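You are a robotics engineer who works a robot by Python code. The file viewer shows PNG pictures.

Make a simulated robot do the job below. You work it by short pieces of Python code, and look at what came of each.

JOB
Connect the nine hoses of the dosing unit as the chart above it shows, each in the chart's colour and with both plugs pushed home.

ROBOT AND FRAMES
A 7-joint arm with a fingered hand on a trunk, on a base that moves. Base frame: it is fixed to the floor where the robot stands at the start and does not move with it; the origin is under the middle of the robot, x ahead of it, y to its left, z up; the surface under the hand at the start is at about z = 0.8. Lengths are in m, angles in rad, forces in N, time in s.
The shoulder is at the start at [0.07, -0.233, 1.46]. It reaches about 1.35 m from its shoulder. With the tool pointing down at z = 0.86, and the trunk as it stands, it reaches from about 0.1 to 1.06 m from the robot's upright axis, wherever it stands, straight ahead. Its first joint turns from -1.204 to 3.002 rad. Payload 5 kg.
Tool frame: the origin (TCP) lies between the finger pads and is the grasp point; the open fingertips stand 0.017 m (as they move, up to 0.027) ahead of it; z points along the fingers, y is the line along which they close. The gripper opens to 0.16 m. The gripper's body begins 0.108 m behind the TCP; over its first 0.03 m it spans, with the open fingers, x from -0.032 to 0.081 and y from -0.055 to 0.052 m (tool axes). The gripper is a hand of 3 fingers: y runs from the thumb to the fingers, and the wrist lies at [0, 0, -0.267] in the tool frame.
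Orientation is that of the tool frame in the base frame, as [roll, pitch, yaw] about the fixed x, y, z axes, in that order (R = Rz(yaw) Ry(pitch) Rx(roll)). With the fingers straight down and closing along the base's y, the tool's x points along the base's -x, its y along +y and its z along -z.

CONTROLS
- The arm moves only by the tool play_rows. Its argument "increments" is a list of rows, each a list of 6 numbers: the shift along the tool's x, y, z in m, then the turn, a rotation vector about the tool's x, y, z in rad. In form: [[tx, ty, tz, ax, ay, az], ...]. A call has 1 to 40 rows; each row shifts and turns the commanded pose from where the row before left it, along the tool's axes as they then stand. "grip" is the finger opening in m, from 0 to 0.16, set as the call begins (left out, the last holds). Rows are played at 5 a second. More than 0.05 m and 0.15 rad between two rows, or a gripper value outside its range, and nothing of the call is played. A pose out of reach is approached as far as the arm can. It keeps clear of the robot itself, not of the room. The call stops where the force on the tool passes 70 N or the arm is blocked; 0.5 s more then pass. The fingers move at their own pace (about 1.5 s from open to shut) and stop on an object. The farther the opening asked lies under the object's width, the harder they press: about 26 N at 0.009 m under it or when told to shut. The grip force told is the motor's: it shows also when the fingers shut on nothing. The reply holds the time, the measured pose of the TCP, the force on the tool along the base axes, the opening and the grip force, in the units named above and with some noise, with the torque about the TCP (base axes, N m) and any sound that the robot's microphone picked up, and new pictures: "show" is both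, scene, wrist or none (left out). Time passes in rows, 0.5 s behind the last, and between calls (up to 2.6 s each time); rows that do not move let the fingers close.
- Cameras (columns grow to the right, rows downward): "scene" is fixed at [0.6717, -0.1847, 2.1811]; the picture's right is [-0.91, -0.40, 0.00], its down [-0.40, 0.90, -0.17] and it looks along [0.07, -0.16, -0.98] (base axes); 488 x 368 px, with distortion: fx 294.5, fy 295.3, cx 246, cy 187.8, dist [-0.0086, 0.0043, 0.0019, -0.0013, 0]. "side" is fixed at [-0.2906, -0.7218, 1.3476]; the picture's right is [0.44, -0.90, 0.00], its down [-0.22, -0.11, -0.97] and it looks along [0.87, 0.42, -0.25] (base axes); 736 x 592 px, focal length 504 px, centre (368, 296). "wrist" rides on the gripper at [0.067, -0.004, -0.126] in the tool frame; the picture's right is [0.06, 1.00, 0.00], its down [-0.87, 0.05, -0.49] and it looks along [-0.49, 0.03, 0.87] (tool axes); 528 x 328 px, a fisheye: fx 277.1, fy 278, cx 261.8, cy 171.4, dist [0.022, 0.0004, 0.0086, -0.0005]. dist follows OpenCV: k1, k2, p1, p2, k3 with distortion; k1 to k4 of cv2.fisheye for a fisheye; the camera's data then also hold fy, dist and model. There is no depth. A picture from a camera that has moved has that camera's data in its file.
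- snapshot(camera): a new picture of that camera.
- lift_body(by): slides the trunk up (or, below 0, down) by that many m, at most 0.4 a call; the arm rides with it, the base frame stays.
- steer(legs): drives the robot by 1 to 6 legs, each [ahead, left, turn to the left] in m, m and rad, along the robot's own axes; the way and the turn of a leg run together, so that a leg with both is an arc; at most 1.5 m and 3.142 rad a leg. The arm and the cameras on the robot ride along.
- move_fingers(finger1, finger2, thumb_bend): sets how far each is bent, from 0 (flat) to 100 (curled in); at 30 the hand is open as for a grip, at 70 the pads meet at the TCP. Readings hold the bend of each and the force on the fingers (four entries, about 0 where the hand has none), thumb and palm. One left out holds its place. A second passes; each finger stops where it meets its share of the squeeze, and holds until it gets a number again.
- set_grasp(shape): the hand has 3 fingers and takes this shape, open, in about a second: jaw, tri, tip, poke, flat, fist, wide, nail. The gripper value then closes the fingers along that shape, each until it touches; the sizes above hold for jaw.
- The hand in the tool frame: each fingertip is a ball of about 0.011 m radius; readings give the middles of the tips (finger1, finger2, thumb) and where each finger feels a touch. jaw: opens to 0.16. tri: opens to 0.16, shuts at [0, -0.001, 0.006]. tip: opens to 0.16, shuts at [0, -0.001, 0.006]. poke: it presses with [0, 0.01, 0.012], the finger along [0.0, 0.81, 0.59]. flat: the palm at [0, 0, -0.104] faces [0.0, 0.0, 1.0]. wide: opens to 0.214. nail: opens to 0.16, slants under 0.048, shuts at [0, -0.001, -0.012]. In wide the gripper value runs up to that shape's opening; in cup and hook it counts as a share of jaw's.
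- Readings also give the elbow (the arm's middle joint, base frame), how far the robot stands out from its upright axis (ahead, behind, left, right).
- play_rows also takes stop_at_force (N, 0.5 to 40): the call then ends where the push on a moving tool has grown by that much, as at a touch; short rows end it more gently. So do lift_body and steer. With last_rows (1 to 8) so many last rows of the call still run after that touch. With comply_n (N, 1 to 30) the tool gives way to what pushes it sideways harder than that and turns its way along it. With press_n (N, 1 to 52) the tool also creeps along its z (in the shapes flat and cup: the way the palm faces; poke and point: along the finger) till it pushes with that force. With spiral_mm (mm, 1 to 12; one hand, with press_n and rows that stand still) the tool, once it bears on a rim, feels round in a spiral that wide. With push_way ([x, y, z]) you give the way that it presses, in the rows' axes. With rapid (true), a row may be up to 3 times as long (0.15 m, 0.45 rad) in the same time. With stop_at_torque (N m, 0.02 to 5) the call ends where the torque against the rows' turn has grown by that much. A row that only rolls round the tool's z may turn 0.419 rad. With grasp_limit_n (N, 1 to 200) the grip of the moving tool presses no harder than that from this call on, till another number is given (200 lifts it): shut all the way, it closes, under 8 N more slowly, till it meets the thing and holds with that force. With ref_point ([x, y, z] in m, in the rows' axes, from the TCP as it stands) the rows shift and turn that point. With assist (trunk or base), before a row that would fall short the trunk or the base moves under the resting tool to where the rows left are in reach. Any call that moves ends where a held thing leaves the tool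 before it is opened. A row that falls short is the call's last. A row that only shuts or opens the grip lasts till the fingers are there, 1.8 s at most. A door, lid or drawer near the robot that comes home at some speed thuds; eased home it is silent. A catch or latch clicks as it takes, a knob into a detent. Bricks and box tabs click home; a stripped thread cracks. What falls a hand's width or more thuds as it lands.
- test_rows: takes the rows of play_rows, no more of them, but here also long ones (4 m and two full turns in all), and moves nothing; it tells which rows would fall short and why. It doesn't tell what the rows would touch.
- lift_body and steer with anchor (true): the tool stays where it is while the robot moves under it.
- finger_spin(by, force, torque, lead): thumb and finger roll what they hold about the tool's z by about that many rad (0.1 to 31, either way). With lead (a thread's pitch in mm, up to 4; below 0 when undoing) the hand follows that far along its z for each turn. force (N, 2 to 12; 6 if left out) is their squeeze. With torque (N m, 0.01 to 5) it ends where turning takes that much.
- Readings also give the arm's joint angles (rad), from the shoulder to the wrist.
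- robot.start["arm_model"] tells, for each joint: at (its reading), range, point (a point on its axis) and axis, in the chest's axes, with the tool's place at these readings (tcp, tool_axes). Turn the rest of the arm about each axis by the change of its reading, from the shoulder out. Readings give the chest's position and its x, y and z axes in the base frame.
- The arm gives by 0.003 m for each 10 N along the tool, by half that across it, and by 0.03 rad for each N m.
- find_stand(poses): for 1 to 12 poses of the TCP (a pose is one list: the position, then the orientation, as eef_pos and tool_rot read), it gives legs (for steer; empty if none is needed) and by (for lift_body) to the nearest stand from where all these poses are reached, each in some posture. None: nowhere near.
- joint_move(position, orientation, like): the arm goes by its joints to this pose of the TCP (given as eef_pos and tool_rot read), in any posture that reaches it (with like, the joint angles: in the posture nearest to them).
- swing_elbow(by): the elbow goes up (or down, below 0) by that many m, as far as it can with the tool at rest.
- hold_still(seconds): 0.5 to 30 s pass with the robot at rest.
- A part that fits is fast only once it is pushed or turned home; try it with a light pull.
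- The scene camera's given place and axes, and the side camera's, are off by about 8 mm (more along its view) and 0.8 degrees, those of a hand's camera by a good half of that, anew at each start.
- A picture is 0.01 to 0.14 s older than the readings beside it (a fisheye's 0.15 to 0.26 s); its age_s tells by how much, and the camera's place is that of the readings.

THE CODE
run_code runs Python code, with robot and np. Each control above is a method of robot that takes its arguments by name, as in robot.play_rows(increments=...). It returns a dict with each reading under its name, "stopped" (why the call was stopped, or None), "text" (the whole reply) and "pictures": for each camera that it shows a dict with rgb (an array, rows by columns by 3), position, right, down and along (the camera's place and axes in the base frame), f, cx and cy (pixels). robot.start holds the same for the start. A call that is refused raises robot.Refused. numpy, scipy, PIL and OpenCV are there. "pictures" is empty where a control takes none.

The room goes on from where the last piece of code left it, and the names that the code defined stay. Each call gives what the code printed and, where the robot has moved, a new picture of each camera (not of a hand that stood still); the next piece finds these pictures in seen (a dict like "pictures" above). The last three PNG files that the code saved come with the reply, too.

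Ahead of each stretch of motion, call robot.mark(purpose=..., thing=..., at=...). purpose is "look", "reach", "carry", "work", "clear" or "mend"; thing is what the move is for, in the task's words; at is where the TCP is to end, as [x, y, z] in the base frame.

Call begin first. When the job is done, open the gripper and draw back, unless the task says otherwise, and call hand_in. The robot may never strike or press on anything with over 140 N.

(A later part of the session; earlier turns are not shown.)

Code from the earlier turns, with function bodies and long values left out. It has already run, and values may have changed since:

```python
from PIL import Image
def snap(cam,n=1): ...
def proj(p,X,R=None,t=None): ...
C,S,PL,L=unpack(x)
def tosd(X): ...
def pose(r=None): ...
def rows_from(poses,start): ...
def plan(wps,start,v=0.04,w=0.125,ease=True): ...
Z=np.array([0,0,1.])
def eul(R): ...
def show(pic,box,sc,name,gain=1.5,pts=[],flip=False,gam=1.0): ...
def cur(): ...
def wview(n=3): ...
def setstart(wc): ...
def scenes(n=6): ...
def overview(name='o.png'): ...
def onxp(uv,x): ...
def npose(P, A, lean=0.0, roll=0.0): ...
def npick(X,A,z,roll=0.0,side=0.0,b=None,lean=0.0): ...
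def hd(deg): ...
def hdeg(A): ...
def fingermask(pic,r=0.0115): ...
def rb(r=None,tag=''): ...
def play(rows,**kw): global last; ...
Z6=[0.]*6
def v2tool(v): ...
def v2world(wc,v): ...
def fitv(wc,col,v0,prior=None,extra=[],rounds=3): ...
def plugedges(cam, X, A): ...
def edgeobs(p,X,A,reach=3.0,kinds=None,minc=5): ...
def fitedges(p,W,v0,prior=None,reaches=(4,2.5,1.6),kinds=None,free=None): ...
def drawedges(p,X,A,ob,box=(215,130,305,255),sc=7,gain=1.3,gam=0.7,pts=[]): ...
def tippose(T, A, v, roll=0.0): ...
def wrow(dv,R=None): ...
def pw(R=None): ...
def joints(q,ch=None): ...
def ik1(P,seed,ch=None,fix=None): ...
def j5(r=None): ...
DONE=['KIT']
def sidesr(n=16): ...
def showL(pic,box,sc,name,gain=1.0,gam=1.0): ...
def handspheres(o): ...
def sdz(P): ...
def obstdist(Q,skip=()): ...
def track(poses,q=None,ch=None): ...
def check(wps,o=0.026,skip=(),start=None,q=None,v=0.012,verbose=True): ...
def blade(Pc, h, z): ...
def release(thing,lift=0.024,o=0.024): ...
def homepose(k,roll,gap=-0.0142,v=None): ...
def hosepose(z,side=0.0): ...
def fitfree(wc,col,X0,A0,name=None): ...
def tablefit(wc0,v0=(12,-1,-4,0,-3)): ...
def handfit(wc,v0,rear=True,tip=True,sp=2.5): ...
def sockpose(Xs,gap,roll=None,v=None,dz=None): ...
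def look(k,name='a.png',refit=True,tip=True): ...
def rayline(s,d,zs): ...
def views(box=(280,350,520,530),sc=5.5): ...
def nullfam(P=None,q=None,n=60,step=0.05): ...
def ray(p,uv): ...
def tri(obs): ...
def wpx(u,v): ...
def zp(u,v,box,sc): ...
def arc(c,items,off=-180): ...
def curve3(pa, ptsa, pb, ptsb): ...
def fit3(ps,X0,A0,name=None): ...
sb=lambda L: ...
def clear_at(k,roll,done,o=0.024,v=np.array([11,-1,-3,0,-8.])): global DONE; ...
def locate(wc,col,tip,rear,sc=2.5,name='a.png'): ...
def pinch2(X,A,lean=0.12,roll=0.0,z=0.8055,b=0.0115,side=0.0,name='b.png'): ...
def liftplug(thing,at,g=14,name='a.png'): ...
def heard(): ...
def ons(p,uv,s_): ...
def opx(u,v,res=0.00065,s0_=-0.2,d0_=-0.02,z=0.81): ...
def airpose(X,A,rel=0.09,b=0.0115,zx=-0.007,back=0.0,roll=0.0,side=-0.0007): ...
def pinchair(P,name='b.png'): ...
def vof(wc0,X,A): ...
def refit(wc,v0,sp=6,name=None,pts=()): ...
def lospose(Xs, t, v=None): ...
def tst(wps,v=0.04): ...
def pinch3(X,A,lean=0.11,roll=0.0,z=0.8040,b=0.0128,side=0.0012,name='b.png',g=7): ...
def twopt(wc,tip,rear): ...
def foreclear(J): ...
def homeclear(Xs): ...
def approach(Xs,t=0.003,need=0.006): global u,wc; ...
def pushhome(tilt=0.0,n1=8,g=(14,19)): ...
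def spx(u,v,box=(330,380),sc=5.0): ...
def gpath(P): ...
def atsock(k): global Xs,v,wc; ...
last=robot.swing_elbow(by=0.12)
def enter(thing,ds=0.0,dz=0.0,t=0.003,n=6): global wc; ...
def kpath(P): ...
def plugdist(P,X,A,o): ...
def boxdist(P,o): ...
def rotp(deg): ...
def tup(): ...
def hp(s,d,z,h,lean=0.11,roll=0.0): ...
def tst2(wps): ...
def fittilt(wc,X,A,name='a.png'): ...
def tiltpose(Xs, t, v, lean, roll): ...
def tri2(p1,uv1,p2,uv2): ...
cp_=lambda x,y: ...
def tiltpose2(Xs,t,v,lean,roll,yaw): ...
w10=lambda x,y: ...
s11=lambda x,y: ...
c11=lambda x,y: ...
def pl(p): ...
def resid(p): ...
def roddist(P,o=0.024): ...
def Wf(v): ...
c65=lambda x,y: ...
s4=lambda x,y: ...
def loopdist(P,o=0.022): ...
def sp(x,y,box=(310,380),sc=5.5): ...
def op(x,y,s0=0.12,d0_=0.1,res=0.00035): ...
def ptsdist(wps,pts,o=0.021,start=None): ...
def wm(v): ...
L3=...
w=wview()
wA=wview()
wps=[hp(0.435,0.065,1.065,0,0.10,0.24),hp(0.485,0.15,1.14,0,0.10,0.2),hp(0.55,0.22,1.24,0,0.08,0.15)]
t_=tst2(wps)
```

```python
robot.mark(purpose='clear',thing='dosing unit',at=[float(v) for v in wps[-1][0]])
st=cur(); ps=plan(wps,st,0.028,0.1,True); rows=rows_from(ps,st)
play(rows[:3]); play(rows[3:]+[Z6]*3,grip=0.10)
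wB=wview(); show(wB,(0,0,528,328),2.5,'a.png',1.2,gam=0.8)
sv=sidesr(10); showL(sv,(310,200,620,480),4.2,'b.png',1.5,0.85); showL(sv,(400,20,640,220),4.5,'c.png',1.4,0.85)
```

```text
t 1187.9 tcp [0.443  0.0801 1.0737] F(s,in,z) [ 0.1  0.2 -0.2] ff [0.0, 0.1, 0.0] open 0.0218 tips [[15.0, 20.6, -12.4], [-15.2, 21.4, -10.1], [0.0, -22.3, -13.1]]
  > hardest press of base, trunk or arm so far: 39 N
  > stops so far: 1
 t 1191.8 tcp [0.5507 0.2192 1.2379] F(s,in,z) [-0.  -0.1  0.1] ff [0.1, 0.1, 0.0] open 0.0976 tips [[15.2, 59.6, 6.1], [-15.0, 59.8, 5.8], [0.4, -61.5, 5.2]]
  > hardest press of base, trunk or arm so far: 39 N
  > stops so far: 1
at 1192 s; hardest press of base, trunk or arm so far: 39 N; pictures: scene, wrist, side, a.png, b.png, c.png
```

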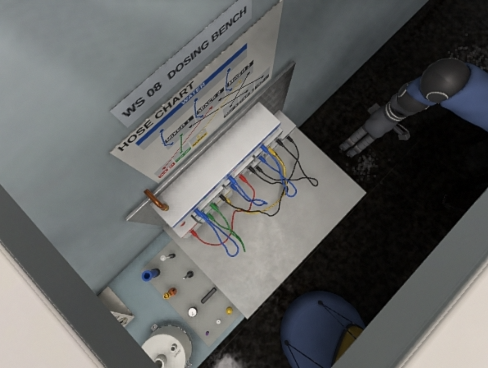

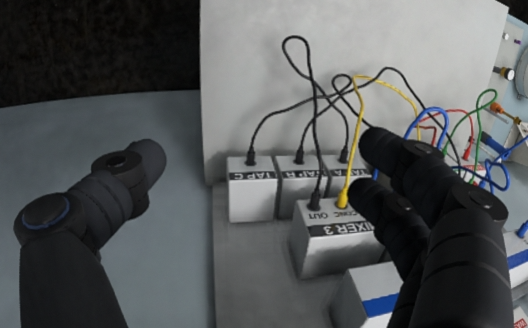

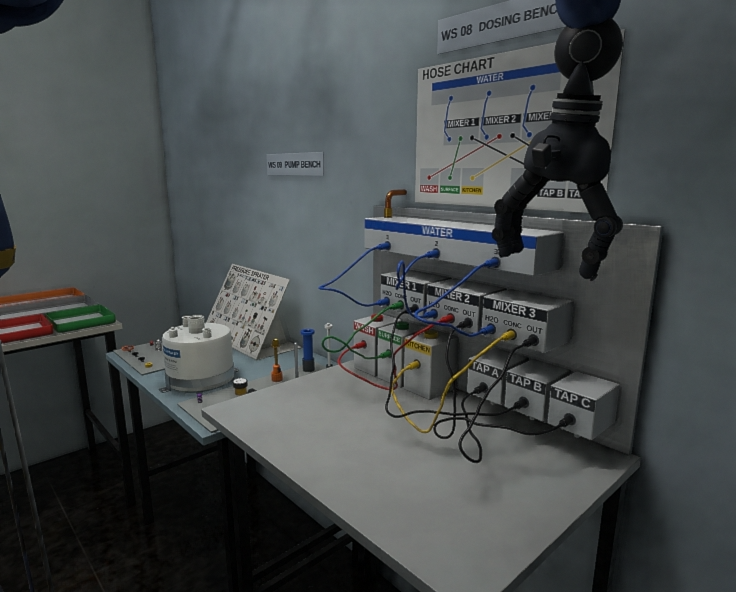

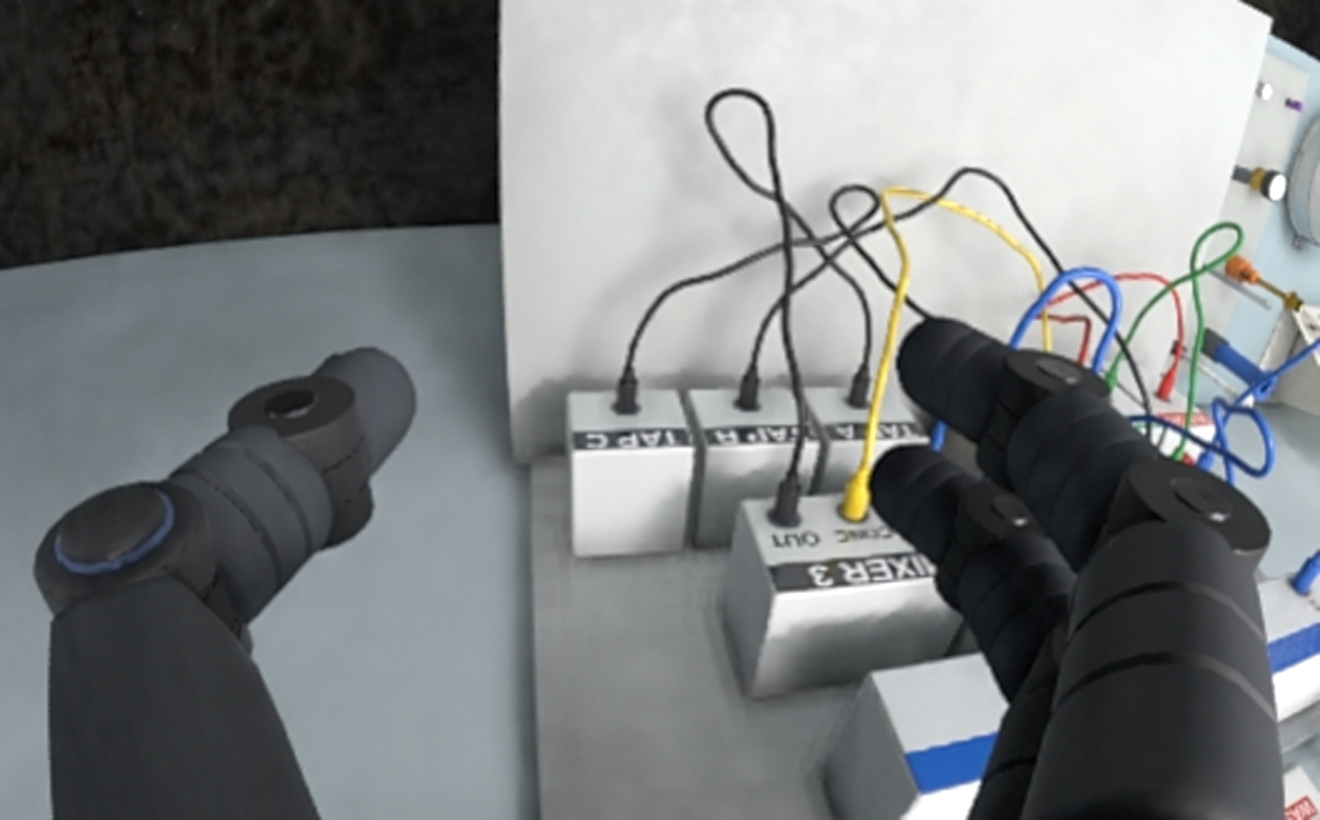

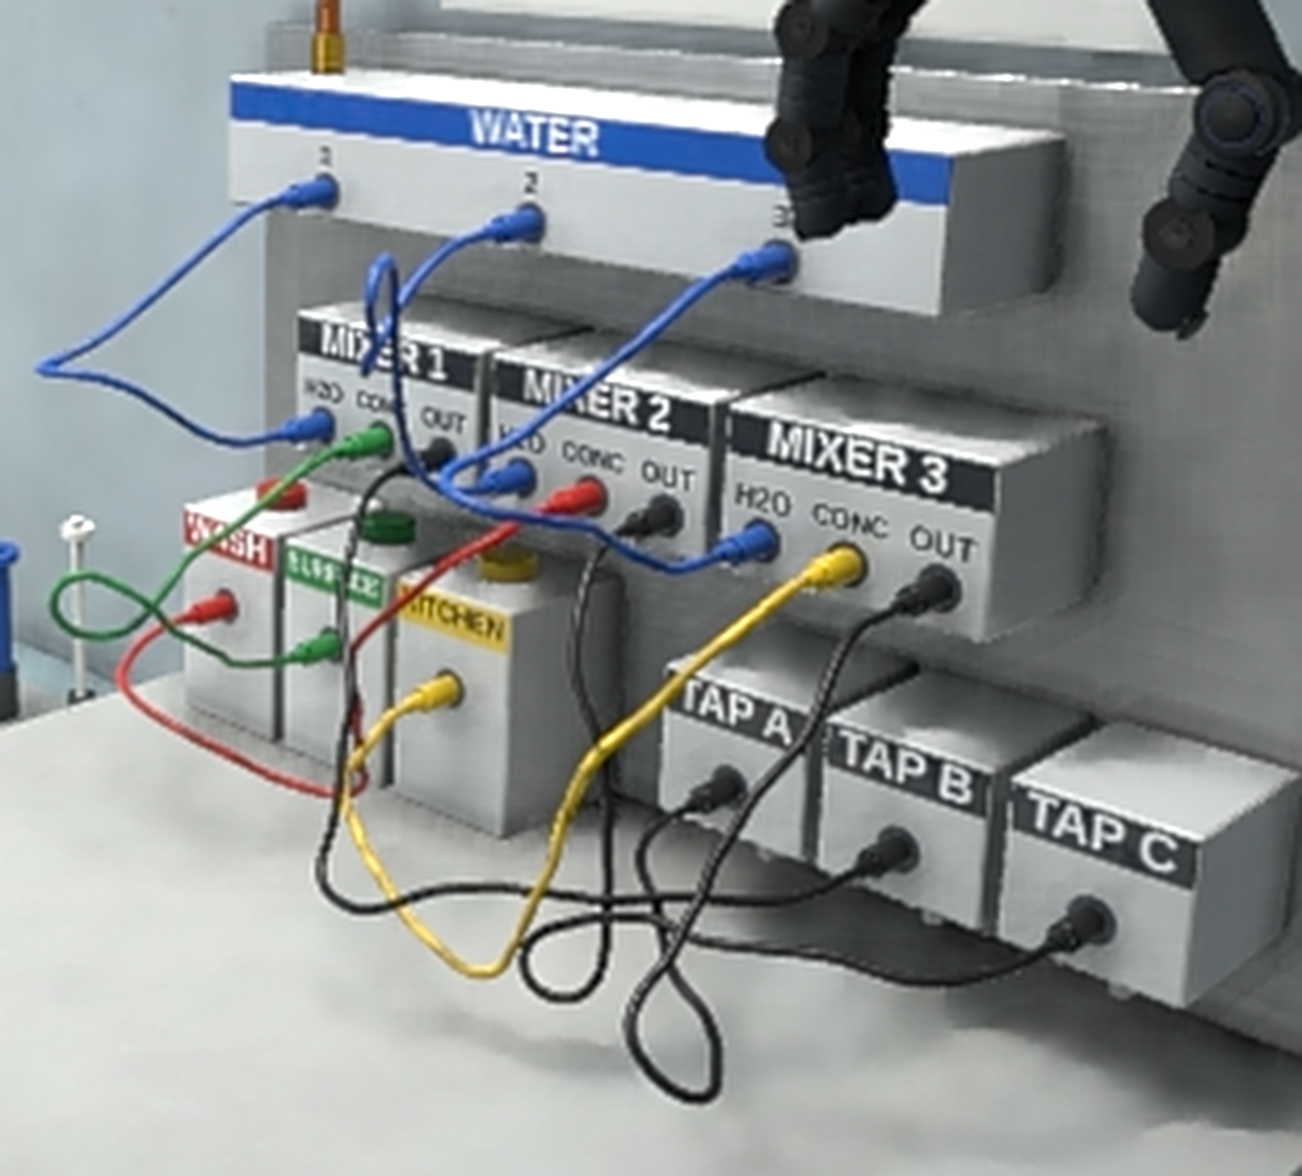

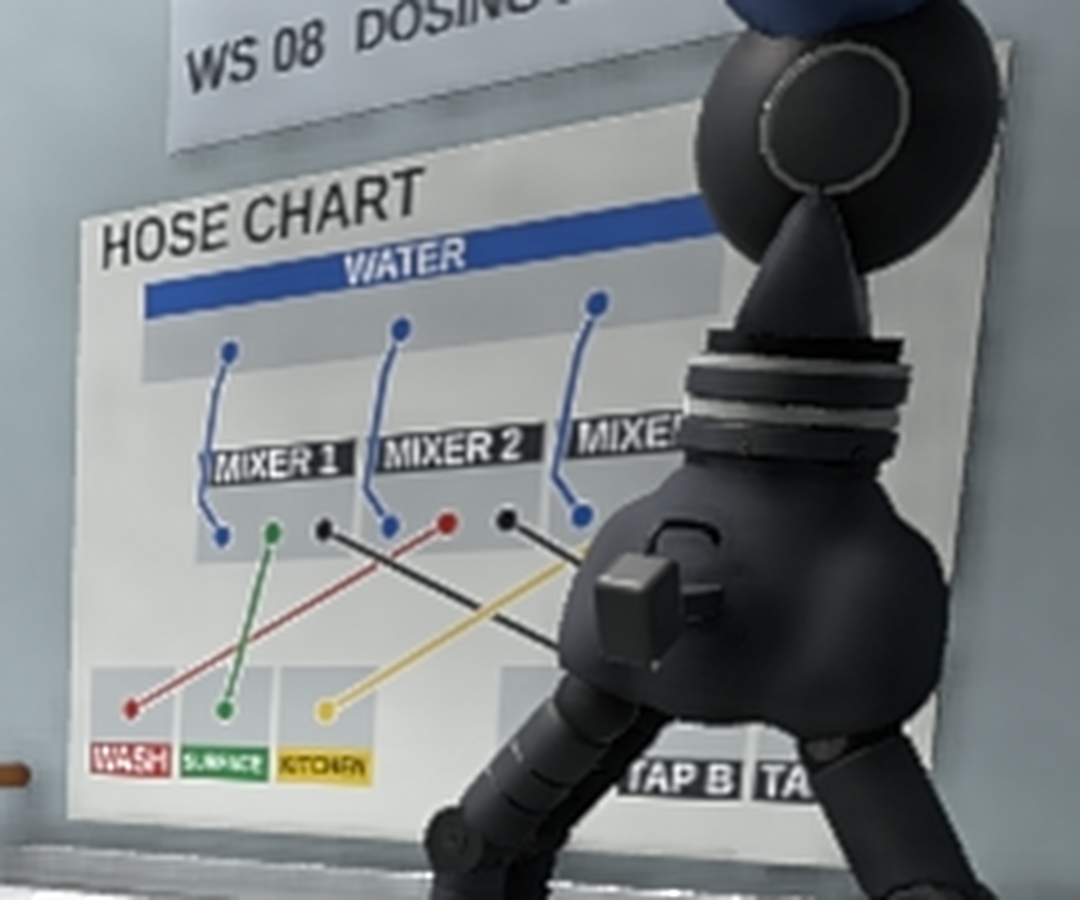

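```python
print(len(DONE),sorted(DONE))
from PIL import ImageDraw
sn=snap('side',16); img=np.clip((np.asarray(sn['rgb'],float)/255*1.6),0,1)**0.8*255; im=Image.fromarray(img.astype(np.uint8))
order=['W1','W2','W3','WASH','SURF','KIT','M1H','M1C','M1O','M2H','M2C','M2O','M3H','M3C','M3O','TA','TB','TC']
T_=Image.new('RGB',(6*230,3*200))
for i,kk in enumerate(order):
    uv=np.ravel(proj(sv,S[kk])); x,y=int(round(uv[0])),int(round(uv[1])); t=im.crop((x-15,y-9,x+8,y+11)).resize((230,200),Image.LANCZOS); ImageDraw.Draw(t).text((4,4),kk,fill=(255,0,255)); T_.paste(t,((i%6)*230,(i//6)*200))
T_.save('a.png')
s0_=robot.start['pictures']; a=np.asarray(s0_['side']['rgb'],float); b=np.asarray(sn['rgb'],float)
f=lambda z:Image.fromarray((np.clip(z/255*1.6,0,1)**0.8*255).astype(np.uint8))
T2=Image.new('RGB',(1472,592)); T2.paste(f(a),(0,0)); T2.paste(f(b),(736,0)); T2.save('b.png')
f(a).crop((410,50,630,215)).resize((1100,825),Image.LANCZOS).save('c.png')
```

```text
18 ['KIT', 'M1C', 'M1H', 'M1O', 'M2C', 'M2H', 'M2O', 'M3C', 'M3H', 'M3O', 'SURF', 'TA', 'TB', 'TC', 'W1', 'W2', 'W3', 'WASH']
at 1192 s; hardest press of base, trunk or arm so far: 39 N; pictures: a.png, b.png, c.png
```

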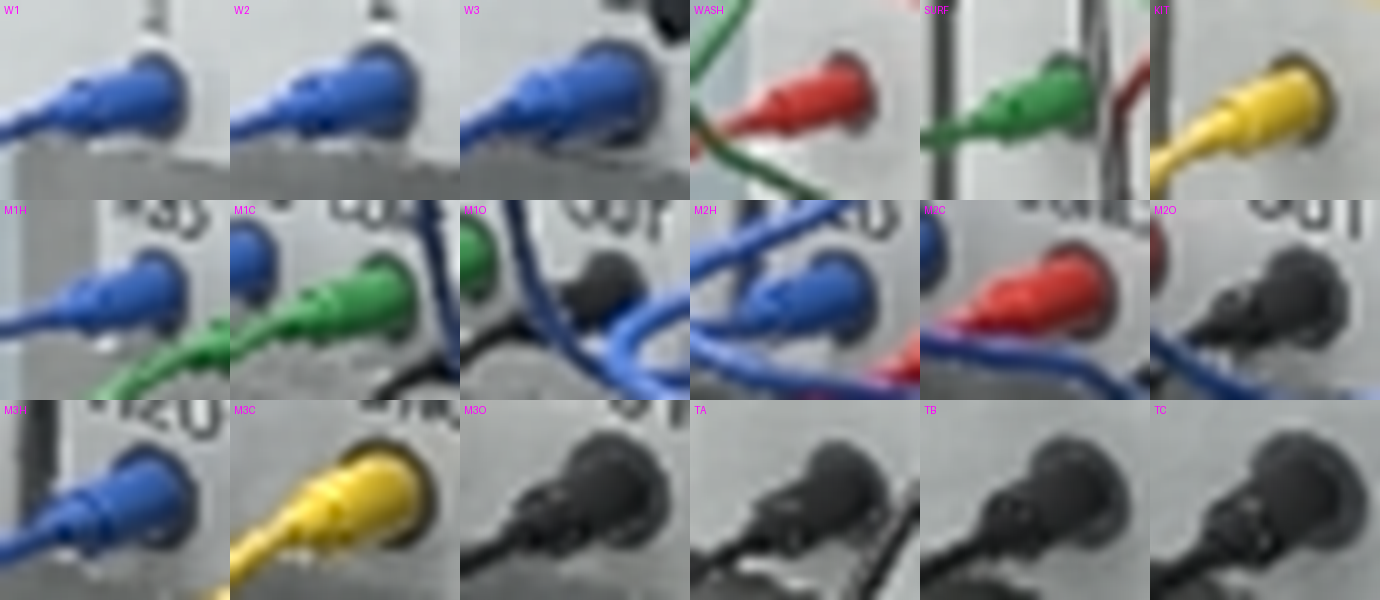

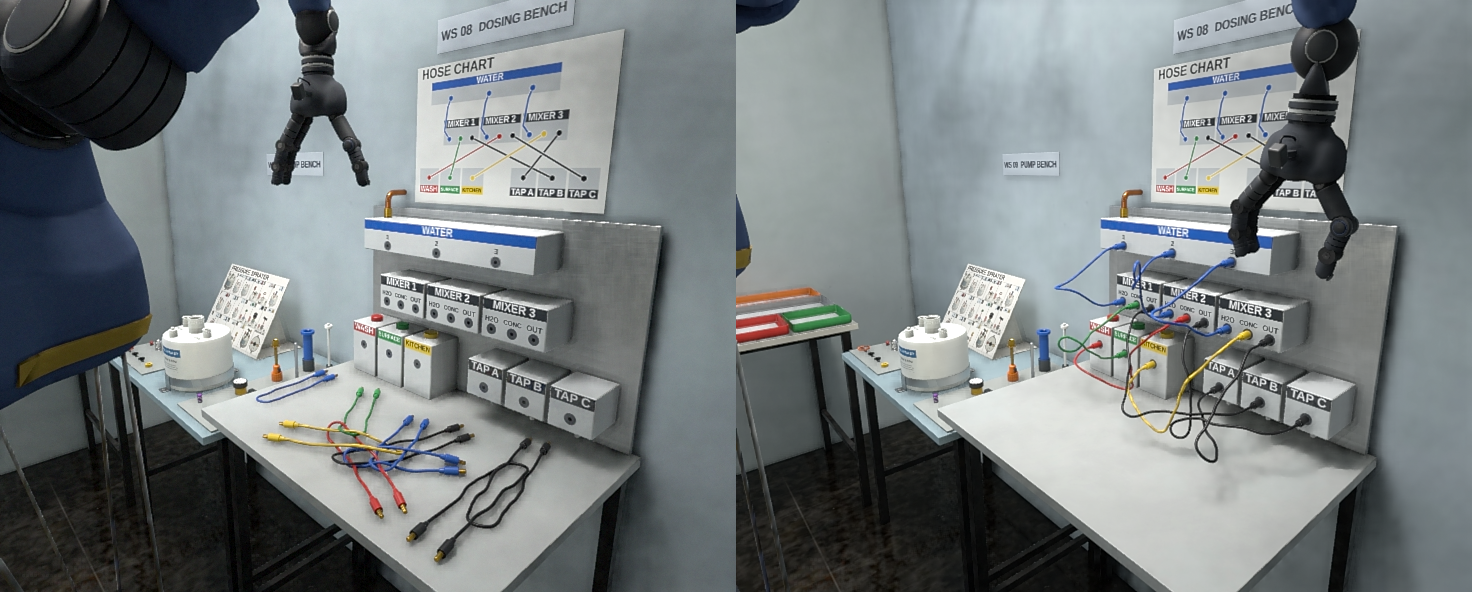

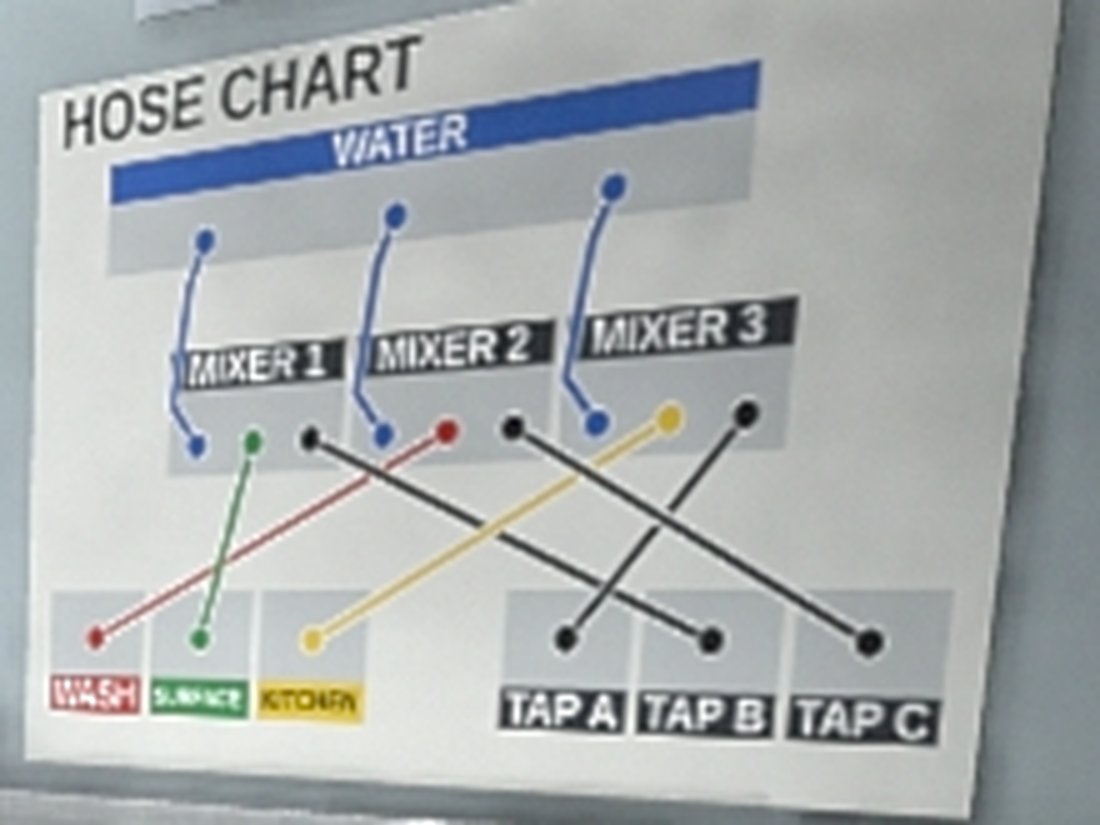

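Request:
hand_in()

```text
Handed in.
```

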